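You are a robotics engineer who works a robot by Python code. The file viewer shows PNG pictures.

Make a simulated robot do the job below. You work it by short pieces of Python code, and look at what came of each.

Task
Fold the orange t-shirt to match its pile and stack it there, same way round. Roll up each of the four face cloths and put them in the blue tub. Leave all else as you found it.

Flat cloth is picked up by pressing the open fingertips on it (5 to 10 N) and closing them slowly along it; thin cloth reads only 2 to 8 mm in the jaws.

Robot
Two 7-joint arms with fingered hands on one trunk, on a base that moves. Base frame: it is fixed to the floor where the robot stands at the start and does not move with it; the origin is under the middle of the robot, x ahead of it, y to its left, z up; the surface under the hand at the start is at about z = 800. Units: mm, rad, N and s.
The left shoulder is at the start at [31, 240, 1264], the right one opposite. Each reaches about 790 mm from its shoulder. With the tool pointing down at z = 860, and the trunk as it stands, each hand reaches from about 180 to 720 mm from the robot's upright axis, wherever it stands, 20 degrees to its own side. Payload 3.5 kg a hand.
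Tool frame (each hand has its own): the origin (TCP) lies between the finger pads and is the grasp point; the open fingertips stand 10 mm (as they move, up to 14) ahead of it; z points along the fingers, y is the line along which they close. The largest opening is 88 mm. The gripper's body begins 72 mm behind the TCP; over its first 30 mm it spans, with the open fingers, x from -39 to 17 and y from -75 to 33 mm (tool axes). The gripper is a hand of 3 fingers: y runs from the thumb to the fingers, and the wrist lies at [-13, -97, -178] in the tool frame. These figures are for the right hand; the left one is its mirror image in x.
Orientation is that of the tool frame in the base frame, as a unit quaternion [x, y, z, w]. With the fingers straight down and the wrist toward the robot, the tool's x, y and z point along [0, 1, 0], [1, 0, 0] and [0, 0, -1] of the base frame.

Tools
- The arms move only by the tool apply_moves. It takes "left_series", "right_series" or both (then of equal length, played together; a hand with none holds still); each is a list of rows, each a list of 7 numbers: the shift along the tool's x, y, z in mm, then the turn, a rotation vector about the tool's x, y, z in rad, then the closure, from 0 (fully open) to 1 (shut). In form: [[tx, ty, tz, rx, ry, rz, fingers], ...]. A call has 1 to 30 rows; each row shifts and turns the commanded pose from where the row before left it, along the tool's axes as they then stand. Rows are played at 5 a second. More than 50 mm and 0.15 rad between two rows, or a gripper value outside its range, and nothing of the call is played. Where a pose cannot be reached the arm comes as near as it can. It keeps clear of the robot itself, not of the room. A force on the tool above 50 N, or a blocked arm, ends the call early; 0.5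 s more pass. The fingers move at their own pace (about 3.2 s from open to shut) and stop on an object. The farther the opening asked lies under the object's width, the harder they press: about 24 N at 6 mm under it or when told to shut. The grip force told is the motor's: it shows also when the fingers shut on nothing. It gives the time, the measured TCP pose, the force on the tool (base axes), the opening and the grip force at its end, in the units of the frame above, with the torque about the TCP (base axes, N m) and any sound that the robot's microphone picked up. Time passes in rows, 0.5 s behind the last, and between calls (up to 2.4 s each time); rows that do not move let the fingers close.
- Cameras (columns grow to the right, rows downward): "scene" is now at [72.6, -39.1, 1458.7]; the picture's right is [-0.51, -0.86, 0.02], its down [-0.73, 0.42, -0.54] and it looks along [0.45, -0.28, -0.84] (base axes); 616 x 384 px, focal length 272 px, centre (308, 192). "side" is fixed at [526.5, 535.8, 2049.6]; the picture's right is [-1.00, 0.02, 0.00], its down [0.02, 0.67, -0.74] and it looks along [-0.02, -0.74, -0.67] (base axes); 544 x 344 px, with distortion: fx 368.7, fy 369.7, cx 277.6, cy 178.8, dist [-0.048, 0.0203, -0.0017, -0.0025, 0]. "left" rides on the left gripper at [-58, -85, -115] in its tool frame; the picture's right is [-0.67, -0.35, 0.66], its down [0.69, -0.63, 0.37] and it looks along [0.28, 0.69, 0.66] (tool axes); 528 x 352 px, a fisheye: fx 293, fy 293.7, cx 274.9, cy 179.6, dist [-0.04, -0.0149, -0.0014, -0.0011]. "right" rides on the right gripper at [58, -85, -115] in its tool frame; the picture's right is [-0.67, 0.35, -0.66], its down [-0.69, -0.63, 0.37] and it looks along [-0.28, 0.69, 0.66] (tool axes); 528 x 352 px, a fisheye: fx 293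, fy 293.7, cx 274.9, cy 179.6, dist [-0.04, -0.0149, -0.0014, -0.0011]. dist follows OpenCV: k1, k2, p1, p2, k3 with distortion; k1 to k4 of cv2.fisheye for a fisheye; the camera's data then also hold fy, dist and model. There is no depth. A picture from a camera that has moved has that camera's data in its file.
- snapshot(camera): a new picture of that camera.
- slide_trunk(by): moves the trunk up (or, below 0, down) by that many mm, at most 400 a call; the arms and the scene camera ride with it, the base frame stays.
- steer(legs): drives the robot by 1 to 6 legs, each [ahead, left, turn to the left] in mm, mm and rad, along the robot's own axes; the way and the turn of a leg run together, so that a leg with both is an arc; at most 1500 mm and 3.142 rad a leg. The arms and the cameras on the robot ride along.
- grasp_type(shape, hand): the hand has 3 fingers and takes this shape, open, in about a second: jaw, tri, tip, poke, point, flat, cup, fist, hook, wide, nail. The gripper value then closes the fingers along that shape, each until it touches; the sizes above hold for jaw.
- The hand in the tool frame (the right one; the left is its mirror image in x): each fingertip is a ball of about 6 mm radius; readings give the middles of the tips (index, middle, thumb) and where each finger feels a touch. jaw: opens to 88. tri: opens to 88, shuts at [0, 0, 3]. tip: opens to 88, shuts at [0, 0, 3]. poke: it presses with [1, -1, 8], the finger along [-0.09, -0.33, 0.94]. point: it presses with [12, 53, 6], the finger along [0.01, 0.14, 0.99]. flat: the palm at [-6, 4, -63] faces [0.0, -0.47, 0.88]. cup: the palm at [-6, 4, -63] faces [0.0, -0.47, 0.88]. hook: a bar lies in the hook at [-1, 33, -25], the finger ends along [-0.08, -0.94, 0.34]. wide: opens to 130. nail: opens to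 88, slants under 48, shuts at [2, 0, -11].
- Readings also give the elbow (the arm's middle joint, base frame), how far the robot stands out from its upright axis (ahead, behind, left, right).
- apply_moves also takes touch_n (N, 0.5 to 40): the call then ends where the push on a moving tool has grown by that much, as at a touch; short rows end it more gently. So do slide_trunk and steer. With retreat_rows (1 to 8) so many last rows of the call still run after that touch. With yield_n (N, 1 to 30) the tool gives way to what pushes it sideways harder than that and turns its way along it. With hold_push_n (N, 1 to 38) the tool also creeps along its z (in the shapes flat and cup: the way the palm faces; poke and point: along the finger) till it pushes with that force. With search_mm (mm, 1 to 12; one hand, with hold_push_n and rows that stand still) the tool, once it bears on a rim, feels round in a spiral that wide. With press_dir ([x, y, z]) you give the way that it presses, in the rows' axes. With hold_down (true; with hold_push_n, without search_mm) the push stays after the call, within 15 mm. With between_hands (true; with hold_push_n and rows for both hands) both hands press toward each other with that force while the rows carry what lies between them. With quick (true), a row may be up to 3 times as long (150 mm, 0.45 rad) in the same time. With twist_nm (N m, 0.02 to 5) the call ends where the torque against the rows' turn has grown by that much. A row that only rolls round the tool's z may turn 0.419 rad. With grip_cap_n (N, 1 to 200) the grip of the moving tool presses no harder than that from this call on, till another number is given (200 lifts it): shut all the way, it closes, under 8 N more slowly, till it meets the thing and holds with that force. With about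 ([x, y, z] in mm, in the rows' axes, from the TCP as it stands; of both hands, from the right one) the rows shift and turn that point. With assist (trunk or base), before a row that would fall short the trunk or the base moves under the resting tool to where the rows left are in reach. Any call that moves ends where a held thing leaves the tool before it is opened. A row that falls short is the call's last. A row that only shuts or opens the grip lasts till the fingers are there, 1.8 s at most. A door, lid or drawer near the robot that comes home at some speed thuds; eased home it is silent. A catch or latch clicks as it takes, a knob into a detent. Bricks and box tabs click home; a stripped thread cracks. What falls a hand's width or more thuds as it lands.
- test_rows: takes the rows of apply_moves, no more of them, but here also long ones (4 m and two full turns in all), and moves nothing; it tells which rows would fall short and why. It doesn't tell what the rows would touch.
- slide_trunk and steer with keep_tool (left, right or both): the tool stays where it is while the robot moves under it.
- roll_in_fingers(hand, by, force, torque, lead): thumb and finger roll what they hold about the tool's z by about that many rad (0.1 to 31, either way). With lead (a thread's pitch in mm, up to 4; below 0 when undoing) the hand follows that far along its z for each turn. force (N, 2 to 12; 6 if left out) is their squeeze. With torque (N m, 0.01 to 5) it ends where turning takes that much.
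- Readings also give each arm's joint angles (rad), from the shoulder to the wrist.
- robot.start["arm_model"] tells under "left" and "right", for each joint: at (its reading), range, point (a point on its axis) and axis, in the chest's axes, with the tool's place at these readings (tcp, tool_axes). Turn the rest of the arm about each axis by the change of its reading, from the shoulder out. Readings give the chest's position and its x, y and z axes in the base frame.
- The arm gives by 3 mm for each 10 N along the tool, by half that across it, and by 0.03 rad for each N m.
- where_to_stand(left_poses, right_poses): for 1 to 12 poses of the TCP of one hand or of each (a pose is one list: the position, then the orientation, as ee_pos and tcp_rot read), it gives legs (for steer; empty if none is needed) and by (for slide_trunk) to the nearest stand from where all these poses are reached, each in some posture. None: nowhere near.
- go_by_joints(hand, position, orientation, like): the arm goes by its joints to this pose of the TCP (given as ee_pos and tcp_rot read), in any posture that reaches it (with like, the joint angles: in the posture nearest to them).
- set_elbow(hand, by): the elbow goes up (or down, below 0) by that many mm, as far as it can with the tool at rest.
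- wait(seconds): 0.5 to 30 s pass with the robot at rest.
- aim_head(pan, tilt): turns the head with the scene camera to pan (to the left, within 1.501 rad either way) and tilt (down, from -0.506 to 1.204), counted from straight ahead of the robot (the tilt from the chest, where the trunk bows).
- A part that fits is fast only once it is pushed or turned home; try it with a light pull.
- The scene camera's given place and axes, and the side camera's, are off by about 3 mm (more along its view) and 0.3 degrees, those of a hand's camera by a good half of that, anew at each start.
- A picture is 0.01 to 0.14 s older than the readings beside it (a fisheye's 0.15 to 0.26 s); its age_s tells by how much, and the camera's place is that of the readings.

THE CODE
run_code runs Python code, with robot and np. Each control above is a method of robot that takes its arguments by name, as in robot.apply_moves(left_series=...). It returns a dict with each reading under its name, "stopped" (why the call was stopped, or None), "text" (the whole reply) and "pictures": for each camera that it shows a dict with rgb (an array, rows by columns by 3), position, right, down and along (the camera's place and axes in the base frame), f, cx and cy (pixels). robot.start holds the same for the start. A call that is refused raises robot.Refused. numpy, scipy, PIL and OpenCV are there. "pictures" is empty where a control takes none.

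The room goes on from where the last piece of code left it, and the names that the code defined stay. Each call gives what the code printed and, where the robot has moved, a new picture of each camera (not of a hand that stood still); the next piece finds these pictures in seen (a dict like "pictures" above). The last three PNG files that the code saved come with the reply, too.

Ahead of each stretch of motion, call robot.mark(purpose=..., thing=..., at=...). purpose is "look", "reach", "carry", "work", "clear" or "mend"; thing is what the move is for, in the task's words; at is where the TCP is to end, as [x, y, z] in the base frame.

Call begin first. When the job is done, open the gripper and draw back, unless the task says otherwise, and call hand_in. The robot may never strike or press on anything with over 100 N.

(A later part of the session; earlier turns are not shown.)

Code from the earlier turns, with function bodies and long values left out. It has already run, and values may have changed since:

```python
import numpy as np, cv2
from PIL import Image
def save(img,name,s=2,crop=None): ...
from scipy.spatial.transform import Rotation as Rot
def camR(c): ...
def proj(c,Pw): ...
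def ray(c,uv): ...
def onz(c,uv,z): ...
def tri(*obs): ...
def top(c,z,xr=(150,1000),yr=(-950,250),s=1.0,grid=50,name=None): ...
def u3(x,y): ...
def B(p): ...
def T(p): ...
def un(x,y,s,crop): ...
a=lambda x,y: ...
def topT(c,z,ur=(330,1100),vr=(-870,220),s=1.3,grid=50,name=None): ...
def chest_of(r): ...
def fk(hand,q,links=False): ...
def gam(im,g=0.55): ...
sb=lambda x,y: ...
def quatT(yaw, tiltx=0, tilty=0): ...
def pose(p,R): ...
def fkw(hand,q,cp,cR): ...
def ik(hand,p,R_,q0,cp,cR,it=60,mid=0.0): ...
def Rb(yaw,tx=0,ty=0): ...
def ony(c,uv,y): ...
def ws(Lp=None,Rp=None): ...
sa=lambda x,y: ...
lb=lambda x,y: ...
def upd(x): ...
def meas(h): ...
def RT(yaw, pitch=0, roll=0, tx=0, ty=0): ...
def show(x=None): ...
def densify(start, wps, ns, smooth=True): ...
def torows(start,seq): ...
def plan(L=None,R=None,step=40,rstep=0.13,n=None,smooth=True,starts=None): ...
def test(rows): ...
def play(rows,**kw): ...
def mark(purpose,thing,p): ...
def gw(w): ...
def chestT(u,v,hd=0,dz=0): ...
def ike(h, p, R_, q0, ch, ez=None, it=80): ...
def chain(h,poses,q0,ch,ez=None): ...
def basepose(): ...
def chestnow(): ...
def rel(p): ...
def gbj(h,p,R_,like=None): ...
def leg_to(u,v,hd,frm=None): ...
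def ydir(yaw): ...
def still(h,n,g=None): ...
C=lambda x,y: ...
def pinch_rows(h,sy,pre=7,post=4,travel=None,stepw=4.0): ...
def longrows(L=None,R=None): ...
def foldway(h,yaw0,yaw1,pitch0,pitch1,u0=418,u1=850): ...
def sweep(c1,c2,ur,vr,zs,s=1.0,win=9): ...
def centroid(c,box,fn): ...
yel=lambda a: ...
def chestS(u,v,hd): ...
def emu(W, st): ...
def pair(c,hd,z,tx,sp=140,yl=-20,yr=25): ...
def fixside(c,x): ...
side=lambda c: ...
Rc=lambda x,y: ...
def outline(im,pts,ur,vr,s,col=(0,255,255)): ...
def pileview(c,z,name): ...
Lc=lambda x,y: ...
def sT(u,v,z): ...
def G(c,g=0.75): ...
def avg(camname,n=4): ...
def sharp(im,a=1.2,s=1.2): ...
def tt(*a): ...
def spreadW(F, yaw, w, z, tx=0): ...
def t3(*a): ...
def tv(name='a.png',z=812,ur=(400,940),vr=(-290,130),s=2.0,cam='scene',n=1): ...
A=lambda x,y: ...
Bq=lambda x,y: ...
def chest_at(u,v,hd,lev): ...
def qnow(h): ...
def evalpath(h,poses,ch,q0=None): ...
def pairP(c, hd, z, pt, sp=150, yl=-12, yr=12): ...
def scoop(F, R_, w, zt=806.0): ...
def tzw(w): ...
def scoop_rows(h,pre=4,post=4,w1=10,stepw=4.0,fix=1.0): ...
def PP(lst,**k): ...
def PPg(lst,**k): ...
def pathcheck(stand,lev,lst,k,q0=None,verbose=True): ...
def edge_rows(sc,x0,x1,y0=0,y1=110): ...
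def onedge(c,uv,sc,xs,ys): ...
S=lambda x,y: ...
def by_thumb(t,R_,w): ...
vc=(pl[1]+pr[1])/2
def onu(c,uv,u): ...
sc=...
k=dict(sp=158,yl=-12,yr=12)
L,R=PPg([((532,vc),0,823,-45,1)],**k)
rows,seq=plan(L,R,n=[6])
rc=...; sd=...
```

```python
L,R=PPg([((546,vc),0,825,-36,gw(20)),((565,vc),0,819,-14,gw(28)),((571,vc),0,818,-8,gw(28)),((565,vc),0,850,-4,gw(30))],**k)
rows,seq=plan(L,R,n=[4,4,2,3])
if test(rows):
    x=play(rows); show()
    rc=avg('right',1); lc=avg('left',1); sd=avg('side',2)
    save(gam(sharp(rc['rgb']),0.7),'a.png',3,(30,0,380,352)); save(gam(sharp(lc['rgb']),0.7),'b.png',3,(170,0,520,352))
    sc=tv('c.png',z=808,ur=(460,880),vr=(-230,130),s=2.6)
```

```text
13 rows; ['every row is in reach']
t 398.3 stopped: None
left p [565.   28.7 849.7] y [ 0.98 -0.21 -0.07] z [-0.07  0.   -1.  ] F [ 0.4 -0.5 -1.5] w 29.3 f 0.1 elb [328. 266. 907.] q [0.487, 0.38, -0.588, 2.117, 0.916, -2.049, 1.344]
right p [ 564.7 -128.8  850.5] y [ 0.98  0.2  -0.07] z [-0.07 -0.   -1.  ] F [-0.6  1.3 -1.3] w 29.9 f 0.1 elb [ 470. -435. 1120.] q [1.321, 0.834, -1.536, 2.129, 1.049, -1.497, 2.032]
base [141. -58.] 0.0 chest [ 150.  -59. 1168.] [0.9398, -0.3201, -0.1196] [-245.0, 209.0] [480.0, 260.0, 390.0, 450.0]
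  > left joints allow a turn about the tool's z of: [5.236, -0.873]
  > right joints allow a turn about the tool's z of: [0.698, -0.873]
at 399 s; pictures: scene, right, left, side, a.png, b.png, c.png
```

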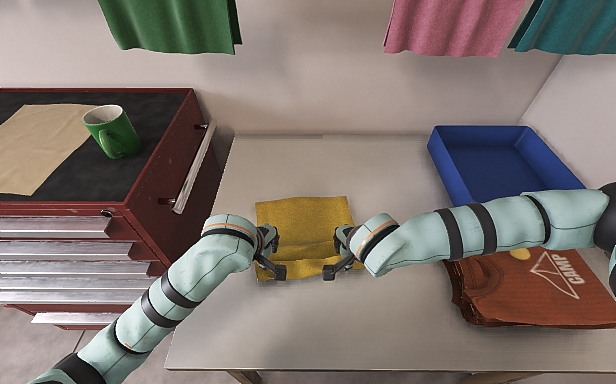

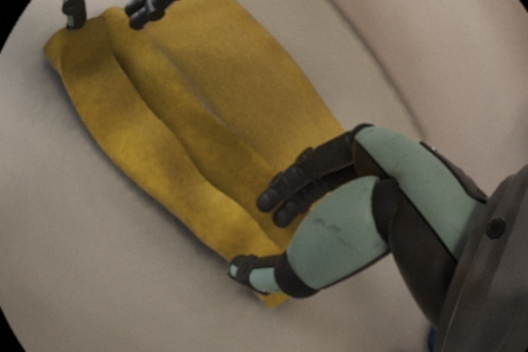

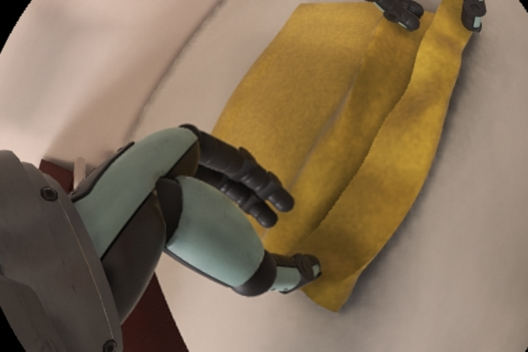

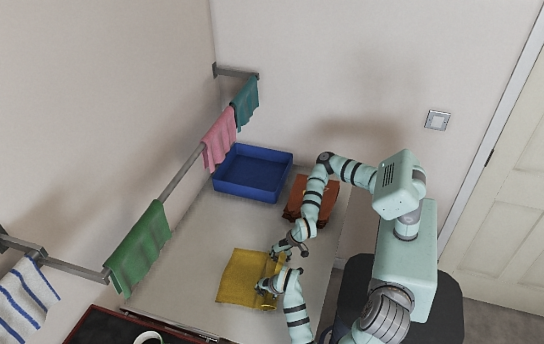

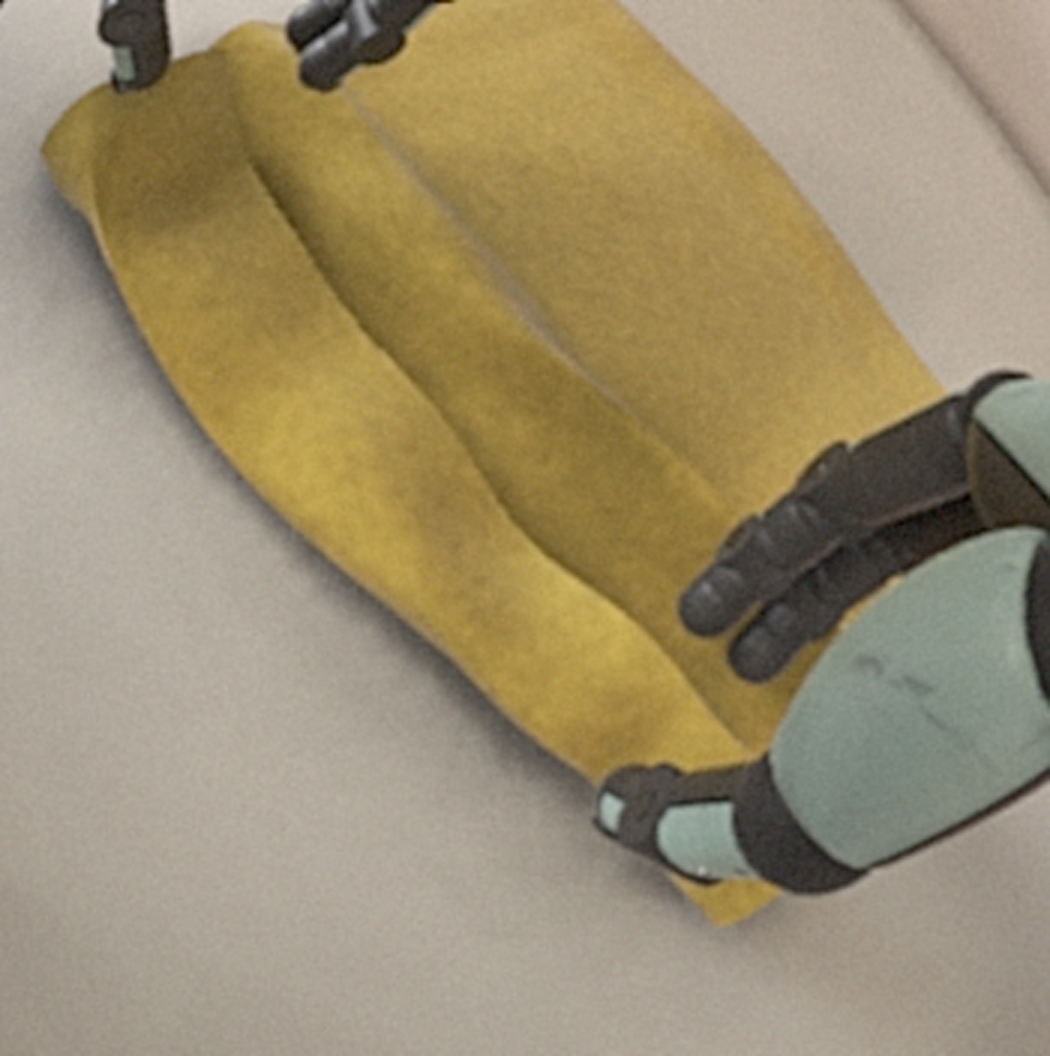

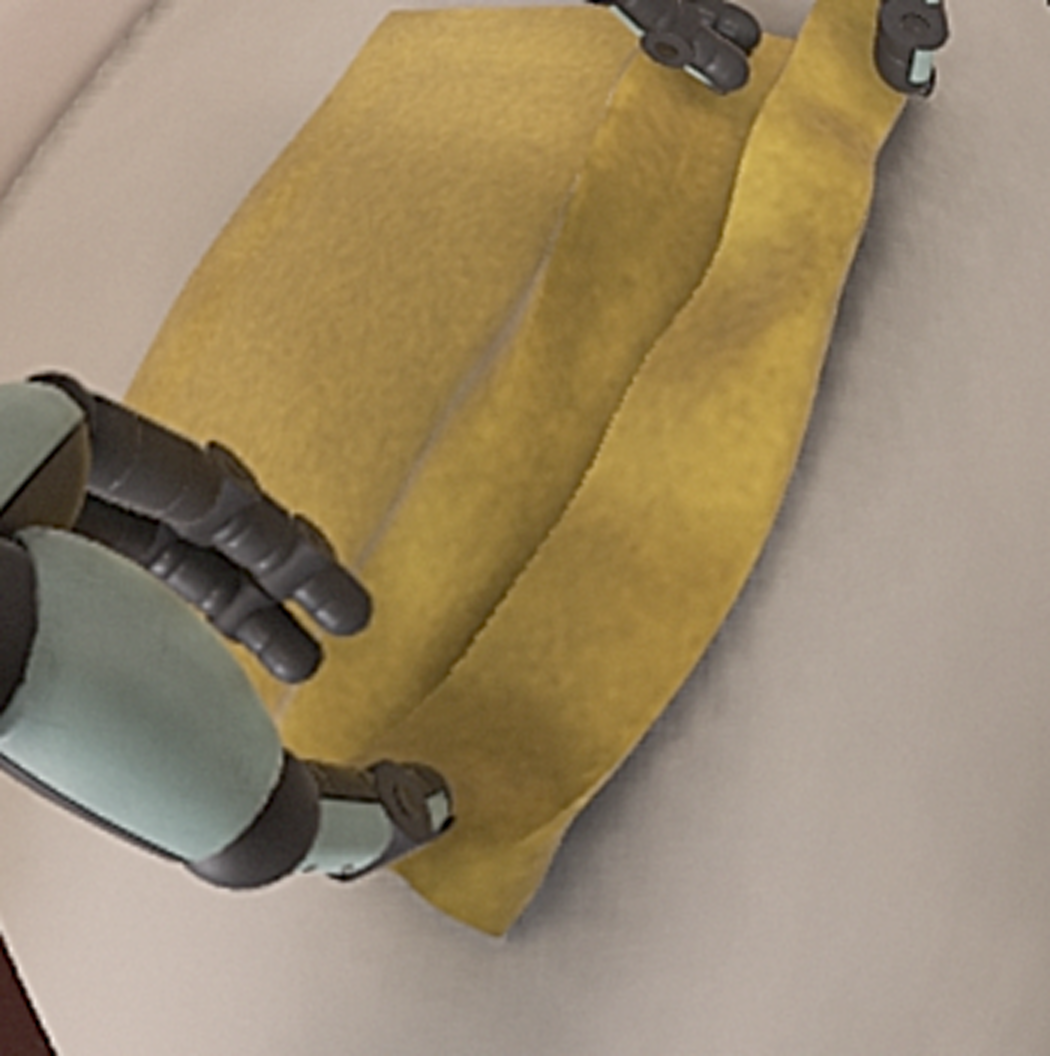

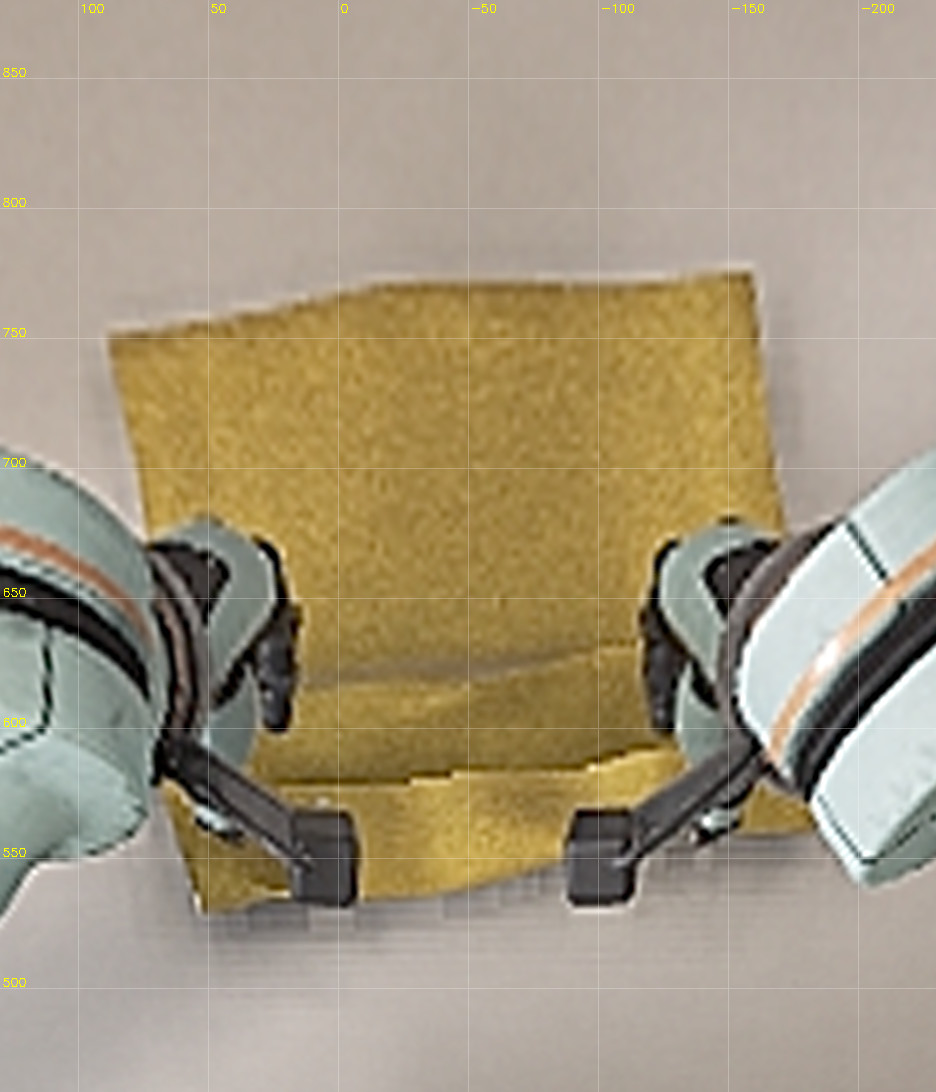

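```python
rc=avg('right',4); lc=avg('left',4); sc=avg('scene',3)
Z,Q=sweep(rc,lc,(500,700),(-200,90),list(np.arange(798,846,1.5)),1.5,9)
print(Z.shape)
vs=list(range(40,-141,-20)); print('   v',vs)
for u in range(660,519,-8):
    print(u,[int(Z[int((700-u)*1.5),int((90-v)*1.5)]) if Q[int((700-u)*1.5),int((90-v)*1.5)]>.3 else 0 for v in vs])
for c,nm in ((rc,'a.png'),(lc,'b.png')):
    d=dict(c); d['rgb']=gam(sharp(c['rgb']),0.9); topT(d,812,(500,700),(-200,90),4,grid=25,name=nm)
sd=avg('side',3); save(gam(sharp(sd['rgb']),0.8),'c.png',11,(200,235,300,320))
```

```text
(300, 435)
   v [40, 20, 0, -20, -40, -60, -80, -100, -120, -140]
660 [837, 805, 807, 807, 807, 807, 807, 805, 0, 0]
652 [840, 805, 808, 807, 807, 807, 807, 807, 0, 0]
644 [843, 0, 808, 807, 807, 807, 807, 0, 0, 0]
636 [844, 810, 798, 808, 807, 808, 807, 0, 813, 0]
628 [0, 813, 807, 808, 808, 811, 820, 0, 813, 0]
620 [825, 0, 808, 814, 813, 816, 825, 828, 0, 0]
612 [826, 0, 817, 820, 819, 819, 825, 828, 0, 798]
604 [825, 798, 820, 822, 820, 811, 811, 810, 805, 798]
596 [0, 798, 798, 798, 799, 808, 810, 810, 810, 802]
588 [844, 808, 813, 798, 801, 808, 811, 810, 813, 837]
580 [844, 811, 816, 798, 802, 831, 814, 810, 814, 825]
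572 [0, 844, 816, 813, 808, 834, 816, 814, 798, 825]
564 [0, 816, 816, 816, 814, 844, 798, 798, 798, 798]
556 [0, 816, 816, 816, 798, 798, 798, 798, 798, 798]
548 [798, 817, 817, 798, 798, 798, 798, 798, 798, 798]
540 [798, 798, 798, 798, 798, 798, 798, 798, 802, 798]
532 [802, 798, 798, 798, 798, 798, 798, 801, 807, 798]
524 [804, 798, 801, 798, 798, 804, 807, 826, 804, 0]
at 399 s; pictures: a.png, b.png, c.png
```

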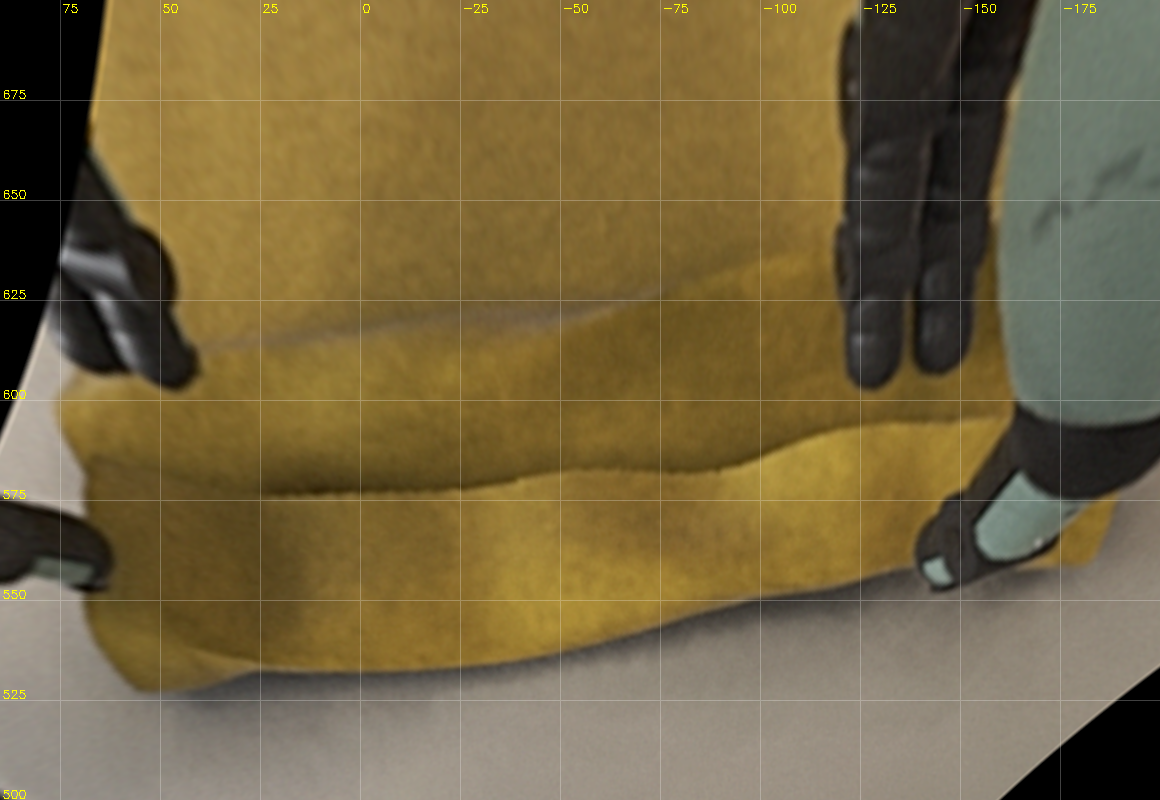

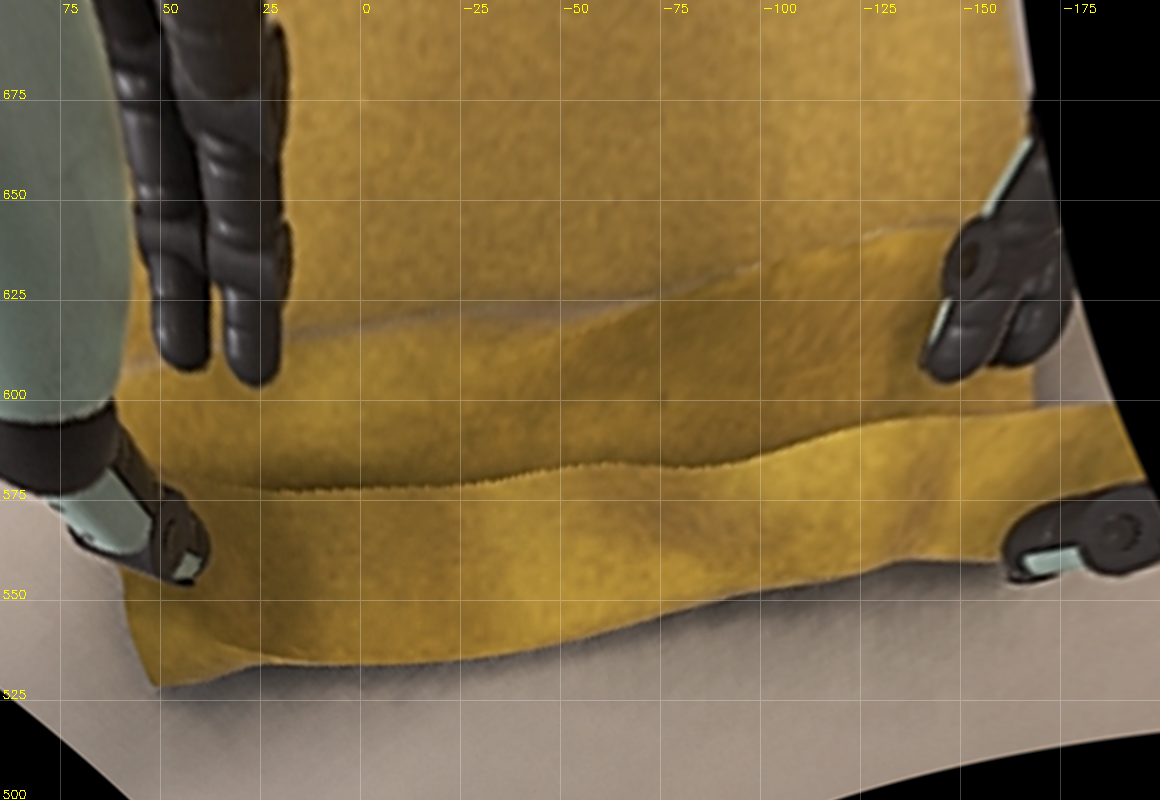

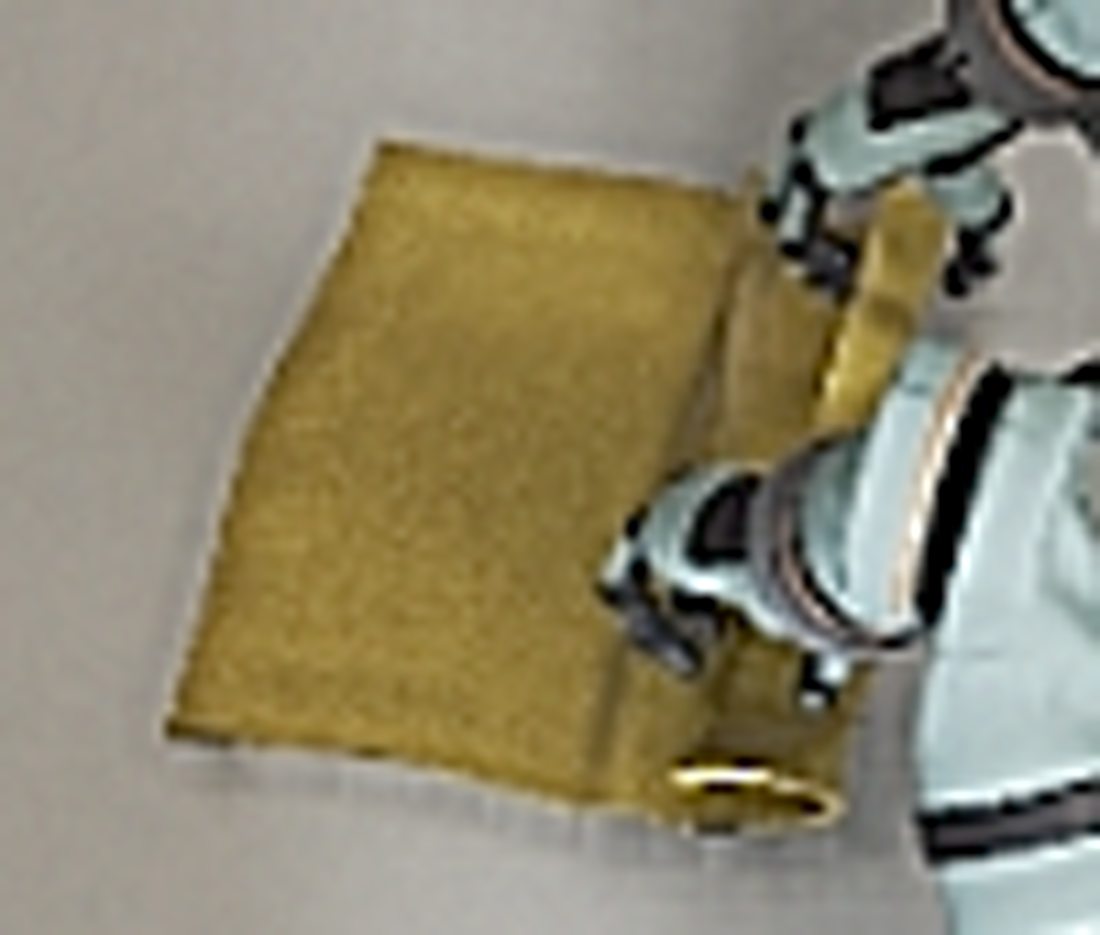

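```python
RL=RT(-12,12); RR=RT(12,12)
def TH(l,r,w,RL_=None,RR_=None): return by_thumb(l,RL if RL_ is None else RL_,w),by_thumb(r,RR if RR_ is None else RR_,w)
W=[TH((570,29,838),(588,-135,838),24),TH((569,29,816),(587,-135,816),24),TH((537,29,816),(545,-135,816),24)]
rows,seq=plan([w[0] for w in W],[w[1] for w in W],n=[3,3,6],smooth=False)
def look(z=812,ur=(480,700),vr=(-200,90),s=3.6,n=2,third='side'):
    global rc,lc,sc,sd
    rc=avg('right',n); lc=avg('left',n); sc=avg('scene',n); sd=avg('side',n)
    ims=[]
    for c in (lc,rc):
        d=dict(c); d['rgb']=gam(sharp(c['rgb']),0.9); ims.append(topT(d,z,ur,vr,s*.6,grid=25))
    Image.fromarray(np.hstack(ims).astype(np.uint8)).save('a.png')
    d=dict(sc); d['rgb']=gam(sharp(sc['rgb'],.6),0.8); topT(d,z,(ur[0],820),(vr[0]-20,vr[1]+20),2.6,name='b.png')
    q=proj(side(sd),B([ur[0]+140,(vr[0]+vr[1])/2,810])).round().astype(int)
    save(gam(sharp(sd['rgb']),0.8),'c.png',10,(q[0]-50,q[1]-42,q[0]+50,min(344,q[1]+42)))
if test(rows):
    mark('work','yellow face cloth',W[-1][1][0])
    x=play(rows); show(); look()
```

```text
12 rows; ['every row is in reach']
t 401.5 stopped: None
left p [554.   25.2 823. ] y [ 0.96 -0.21  0.2 ] z [ 0.21 -0.   -0.98] F [ 3.  -1.2  0.5] w 22.3 f 0.0 elb [283. 296. 901.] q [0.347, 0.478, -0.785, 2.182, 0.37, -1.644, 1.299]
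right p [ 562.4 -131.5  822.6] y [0.96 0.21 0.21] z [ 0.21  0.   -0.98] F [-1.4  1.8  1.1] w 24.4 f 0.1 elb [ 452. -437. 1067.] q [1.141, 0.782, -1.602, 2.168, 0.6, -1.669, 2.208]
base [141. -58.] 0.0 chest [ 150.  -58. 1169.] [0.9399, -0.3201, -0.1186] [-245.0, 209.0] [470.0, 260.0, 420.0, 450.0]
  > left joints allow a turn about the tool's z of: [5.585, -0.873]
  > right joints allow a turn about the tool's z of: [1.396, -3.665]
at 401 s; pictures: scene, right, left, side, a.png, b.png, c.png
```

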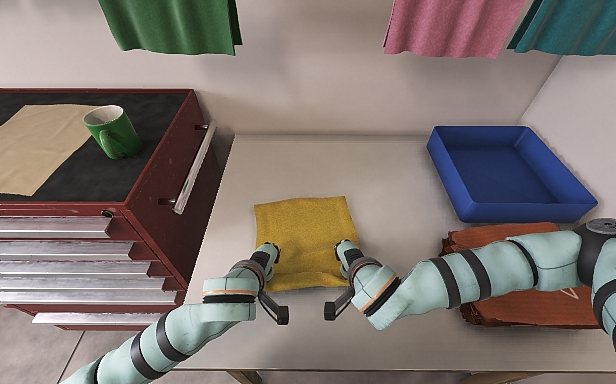

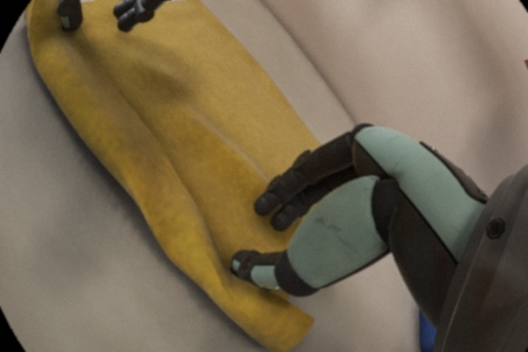

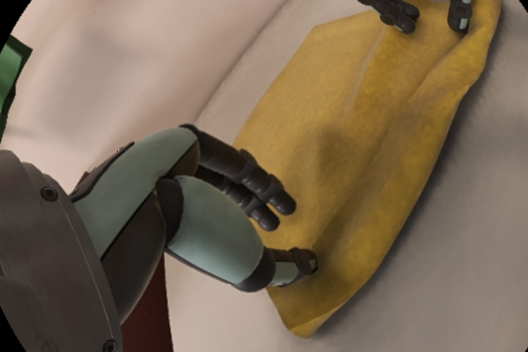

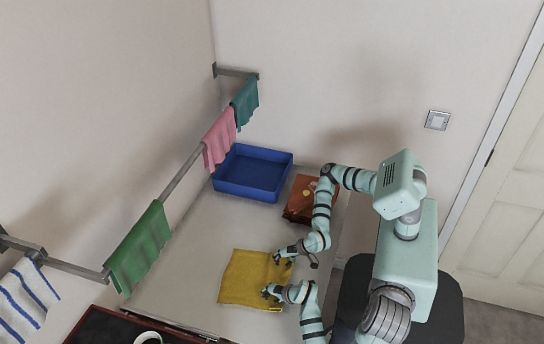

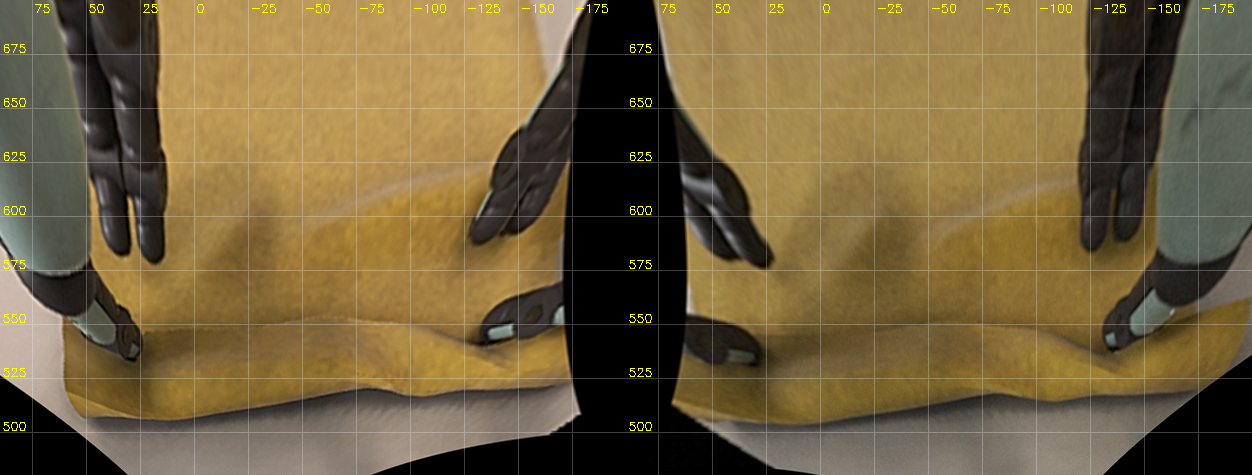

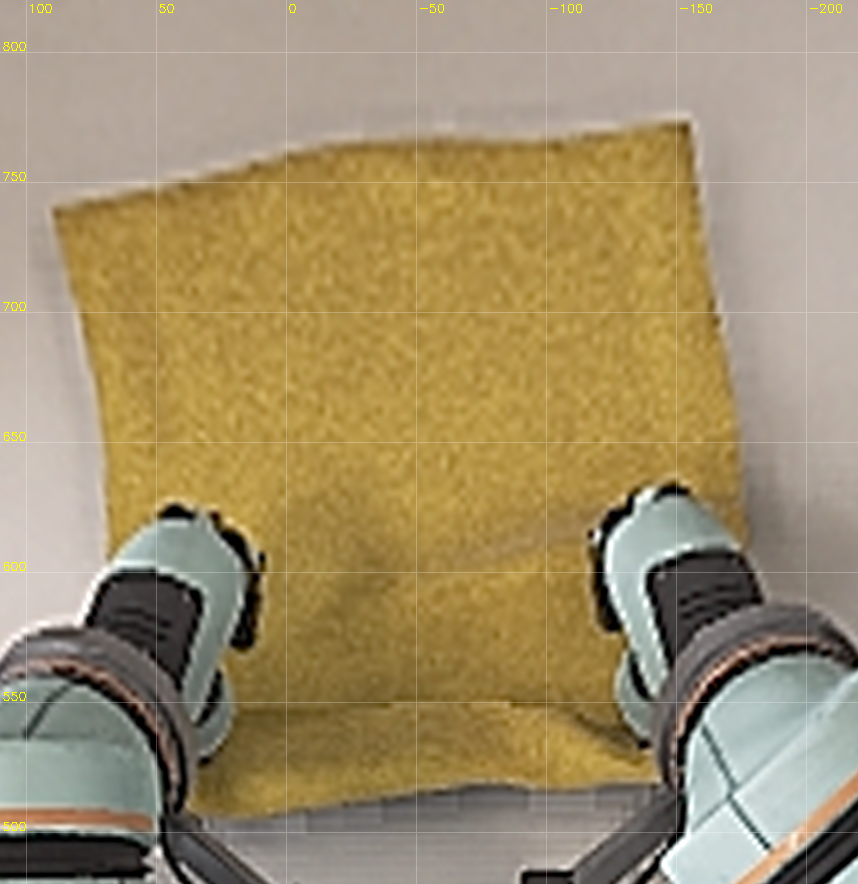

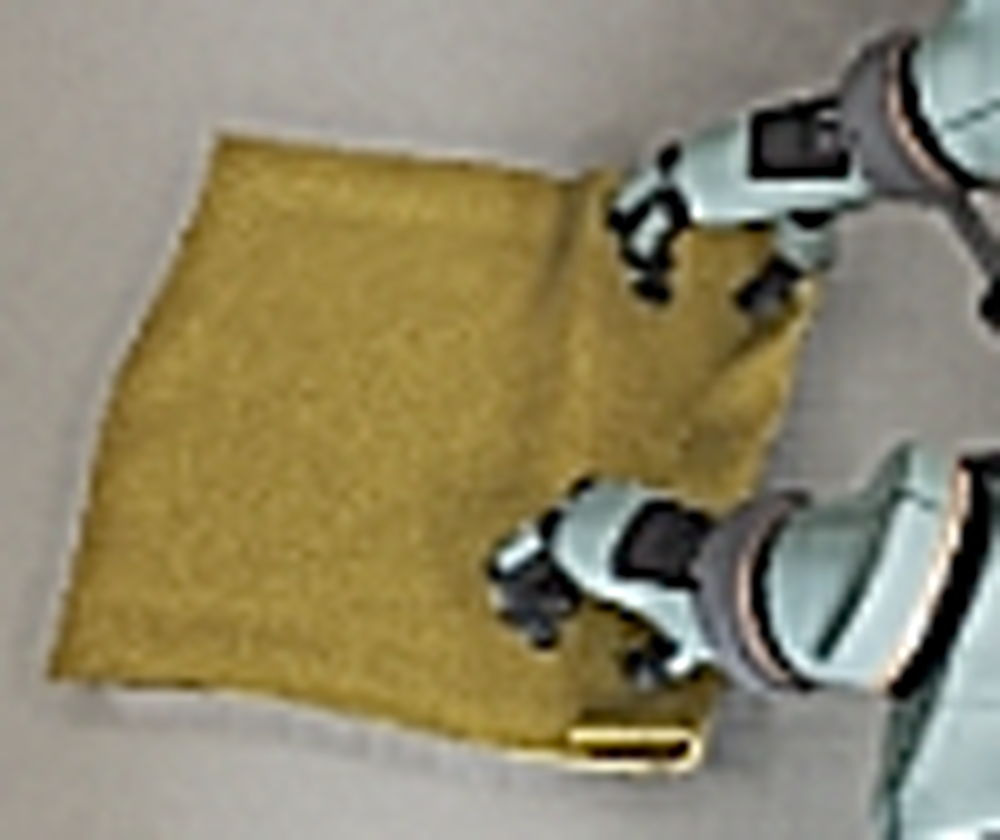

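```python
def by_fing(f,R_,w): return (np.array(f,float)-R_[:,1]*(w/2+6)-R_[:,2]*3.3,R_,gw(w) if w>2 else 1.0)
Ra=RT(-6,-12); Rb=RT(-6,-7)
f0=np.array([537,29,815.])+Ra[:,1]*36; print(f0)
L=[by_fing(f0,Ra,24),by_fing(f0,Rb,56)]
L.append((L[-1][0]+[0,0,22],RT(-9,4),gw(46)))
rows,seq=plan(L=L,n=[3,8,3],smooth=False)
if test(rows):
    x=play(rows); show(); look()
```

```text
[572.02041141  25.23697532 807.55618176]
15 rows; ['every row is in reach']
t 404.8 stopped: stopped in row 15 (left hand): the held thing left the tool; the commanded pose is now the measured one
left p [539.4  28.3 835.3] y [ 0.99 -0.15  0.05] z [ 0.05  0.   -1.  ] F [ 0.2 -1.  -0.1] w 38.3 f 0.0 elb [286. 271. 892.] q [0.351, 0.387, -0.686, 2.217, 0.613, -1.934, 1.354]
right p [ 562.5 -131.6  822.5] y [0.96 0.21 0.21] z [ 0.21  0.   -0.98] F [-1.5  1.1  1.2] w 24.4 f 0.0 elb [ 452. -437. 1067.] q [1.143, 0.782, -1.602, 2.169, 0.602, -1.669, 2.208]
base [141. -58.] 0.0 chest [ 150.  -58. 1169.] [0.9399, -0.3202, -0.1189] [-245.0, 209.0] [470.0, 260.0, 400.0, 450.0]
  > left joints allow a turn about the tool's z of: [5.411, -0.873]
  > stopped in row 15 (left hand): the held thing left the tool; the commanded pose is now the measured one
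at 405 s; pictures: scene, left, side, a.png, b.png, c.png
```

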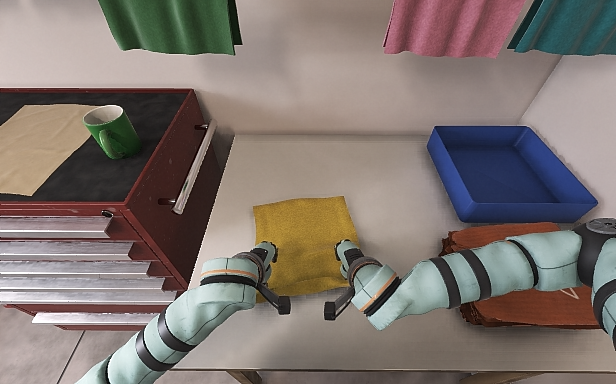

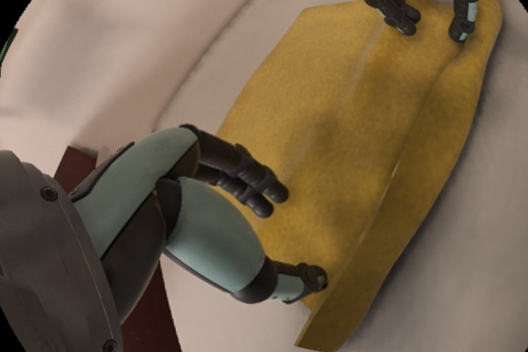

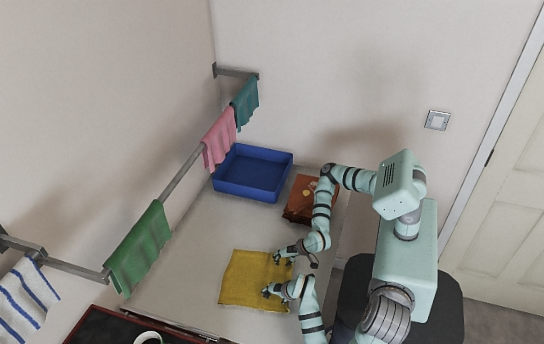

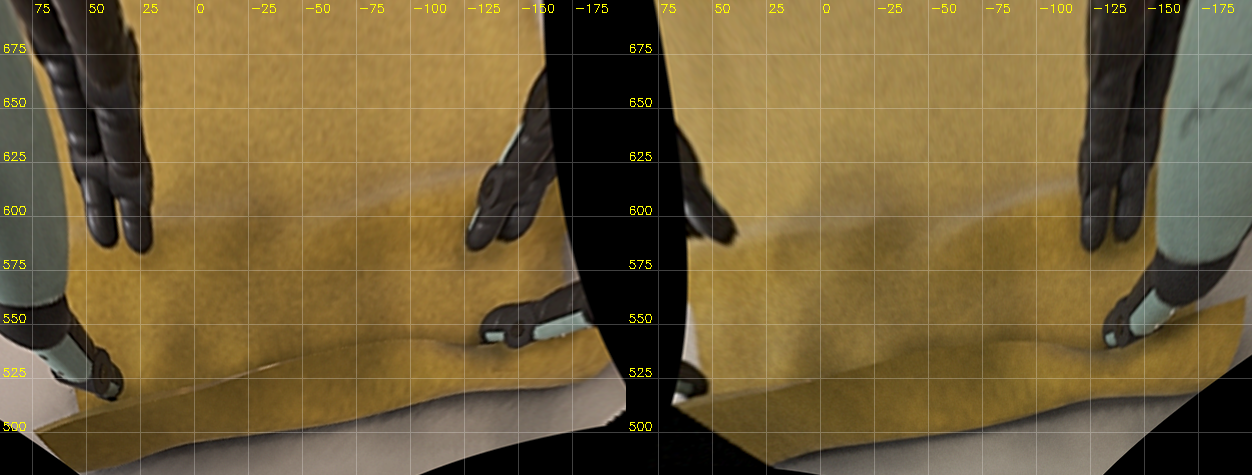

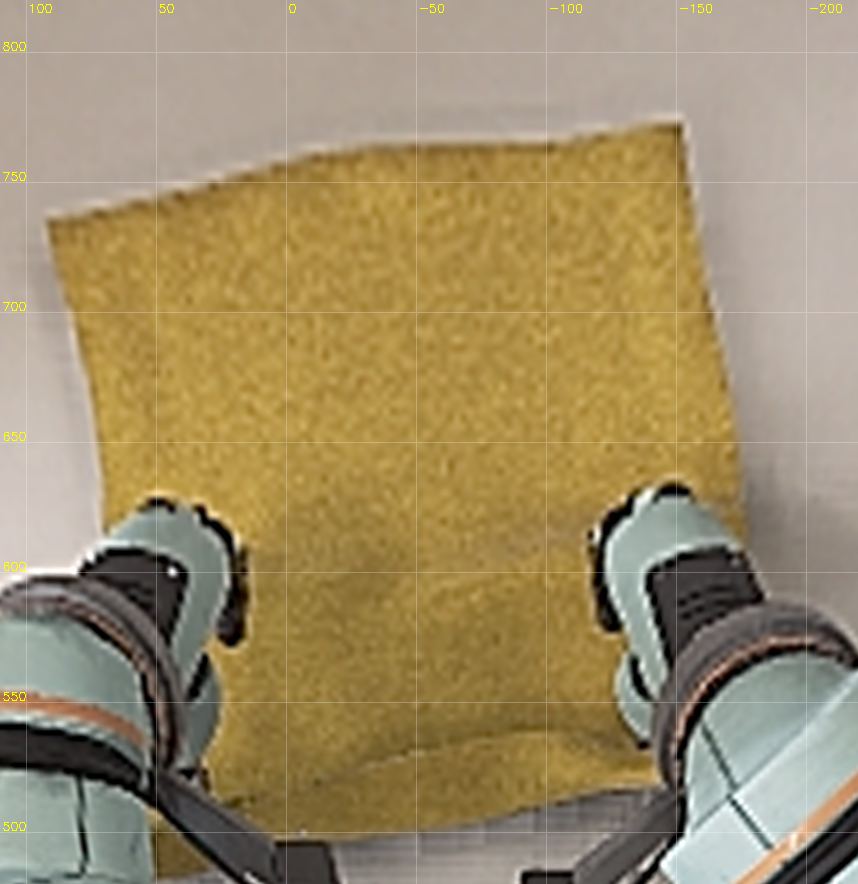

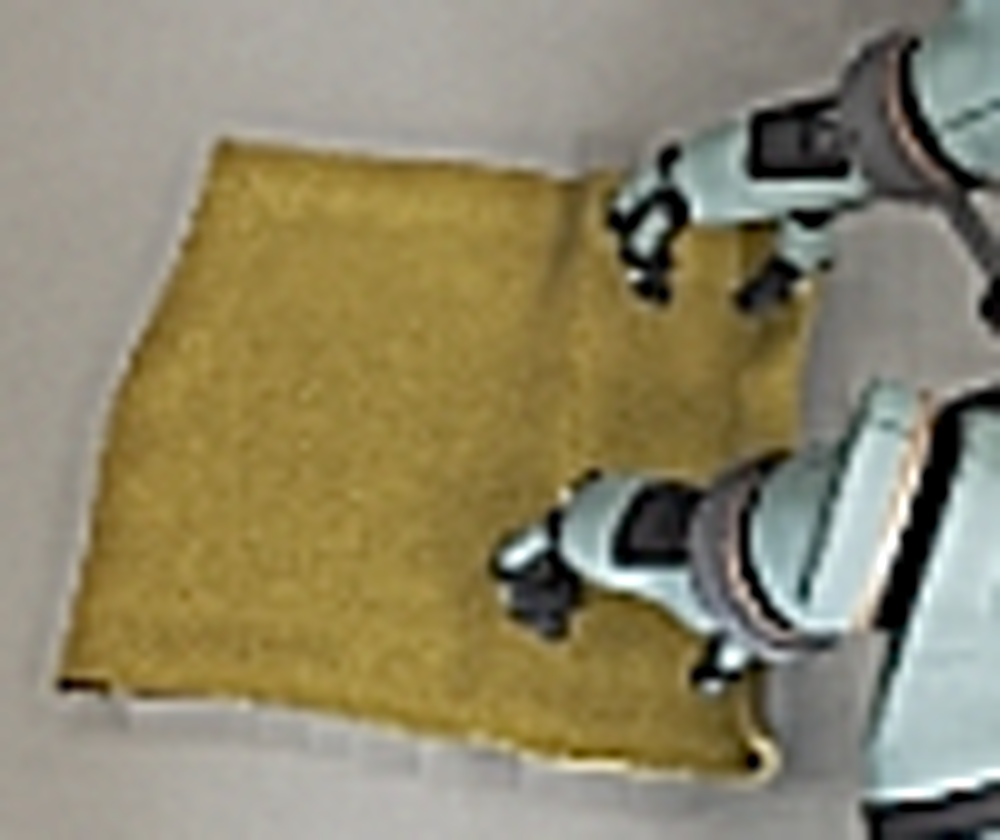

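```python
def FT(h,r0,hd,F,Tb,splay=12,g=None):
    # r0: (u,v) of the band's rear at this hand; F, Tb: (x,z) of finger and thumb ball centres, x along heading hd
    sg=-1 if h=='left' else 1
    dx,dz=F[0]-Tb[0],F[1]-Tb[1]; pt=np.degrees(np.arctan2(dz,dx)); w=np.hypot(dx,dz)/np.cos(np.radians(splay))-12
    R_=Rot.from_euler('z',hd,degrees=True).as_matrix()@RT(sg*splay,pt)
    mid=np.array([r0[0],r0[1],0])+ydir(hd)*(F[0]+Tb[0])/2+[0,0,(F[1]+Tb[1])/2]
    return (mid-R_[:,2]*3.3,R_,gw(w) if g is None else g)
def FTW(rl,rr,hd,lst,**kw):
    return [FT('left',rl,hd,a[0],a[1],g=(a[2] if len(a)>2 else None),**kw) for a in lst],[FT('right',rr,hd,a[0],a[1],g=(a[2] if len(a)>2 else None),**kw) for a in lst]
rl,rr,hd=(493,7),(519,-137),9
L,R=FTW(rl,rr,hd,[((30,850),(-10,839)),((22,845),(-17,834)),((22,818),(-17,807))])
pr,Rr_=meas('right'); R[0]=(pr+[0,0,24],Rr_,R[0][2])
rows,seq=plan(L,R,n=[2,3,3])
if test(rows):
    x=play(rows); show(); look(ur=(460,680))
    save(gam(sharp(rc['rgb']),0.7),'b.png',3,(30,0,380,352)); save(gam(sharp(lc['rgb']),0.7),'c.png',3,(170,0,520,352))
```

```text
8 rows; ['every row is in reach']
t 407.2 stopped: None
left p [493.4   6.6 817.4] y [ 0.96 -0.05  0.27] z [ 0.27  0.04 -0.96] F [ 1.1 -0.4  5.1] w 27.5 f 0.1 elb [247. 272. 882.] q [0.246, 0.394, -0.995, 2.25, 0.091, -1.869, 1.58]
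right p [ 519.5 -137.   817.2] y [0.9  0.35 0.27] z [ 0.27  0.04 -0.96] F [-3.   0.7  4.5] w 30.7 f 0.1 elb [ 437. -457. 1062.] q [1.094, 0.84, -1.71, 2.288, 0.367, -1.625, 2.175]
base [141. -58.] 0.0 chest [ 148.  -59. 1169.] [0.94, -0.3202, -0.1175] [-245.0, 209.0] [420.0, 260.0, 400.0, 470.0]
  > left joints allow a turn about the tool's z of: [6.283, -0.873]
  > right joints allow a turn about the tool's z of: [1.571, -3.665]
at 407 s; pictures: scene, right, left, side, a.png, b.png, c.png
```

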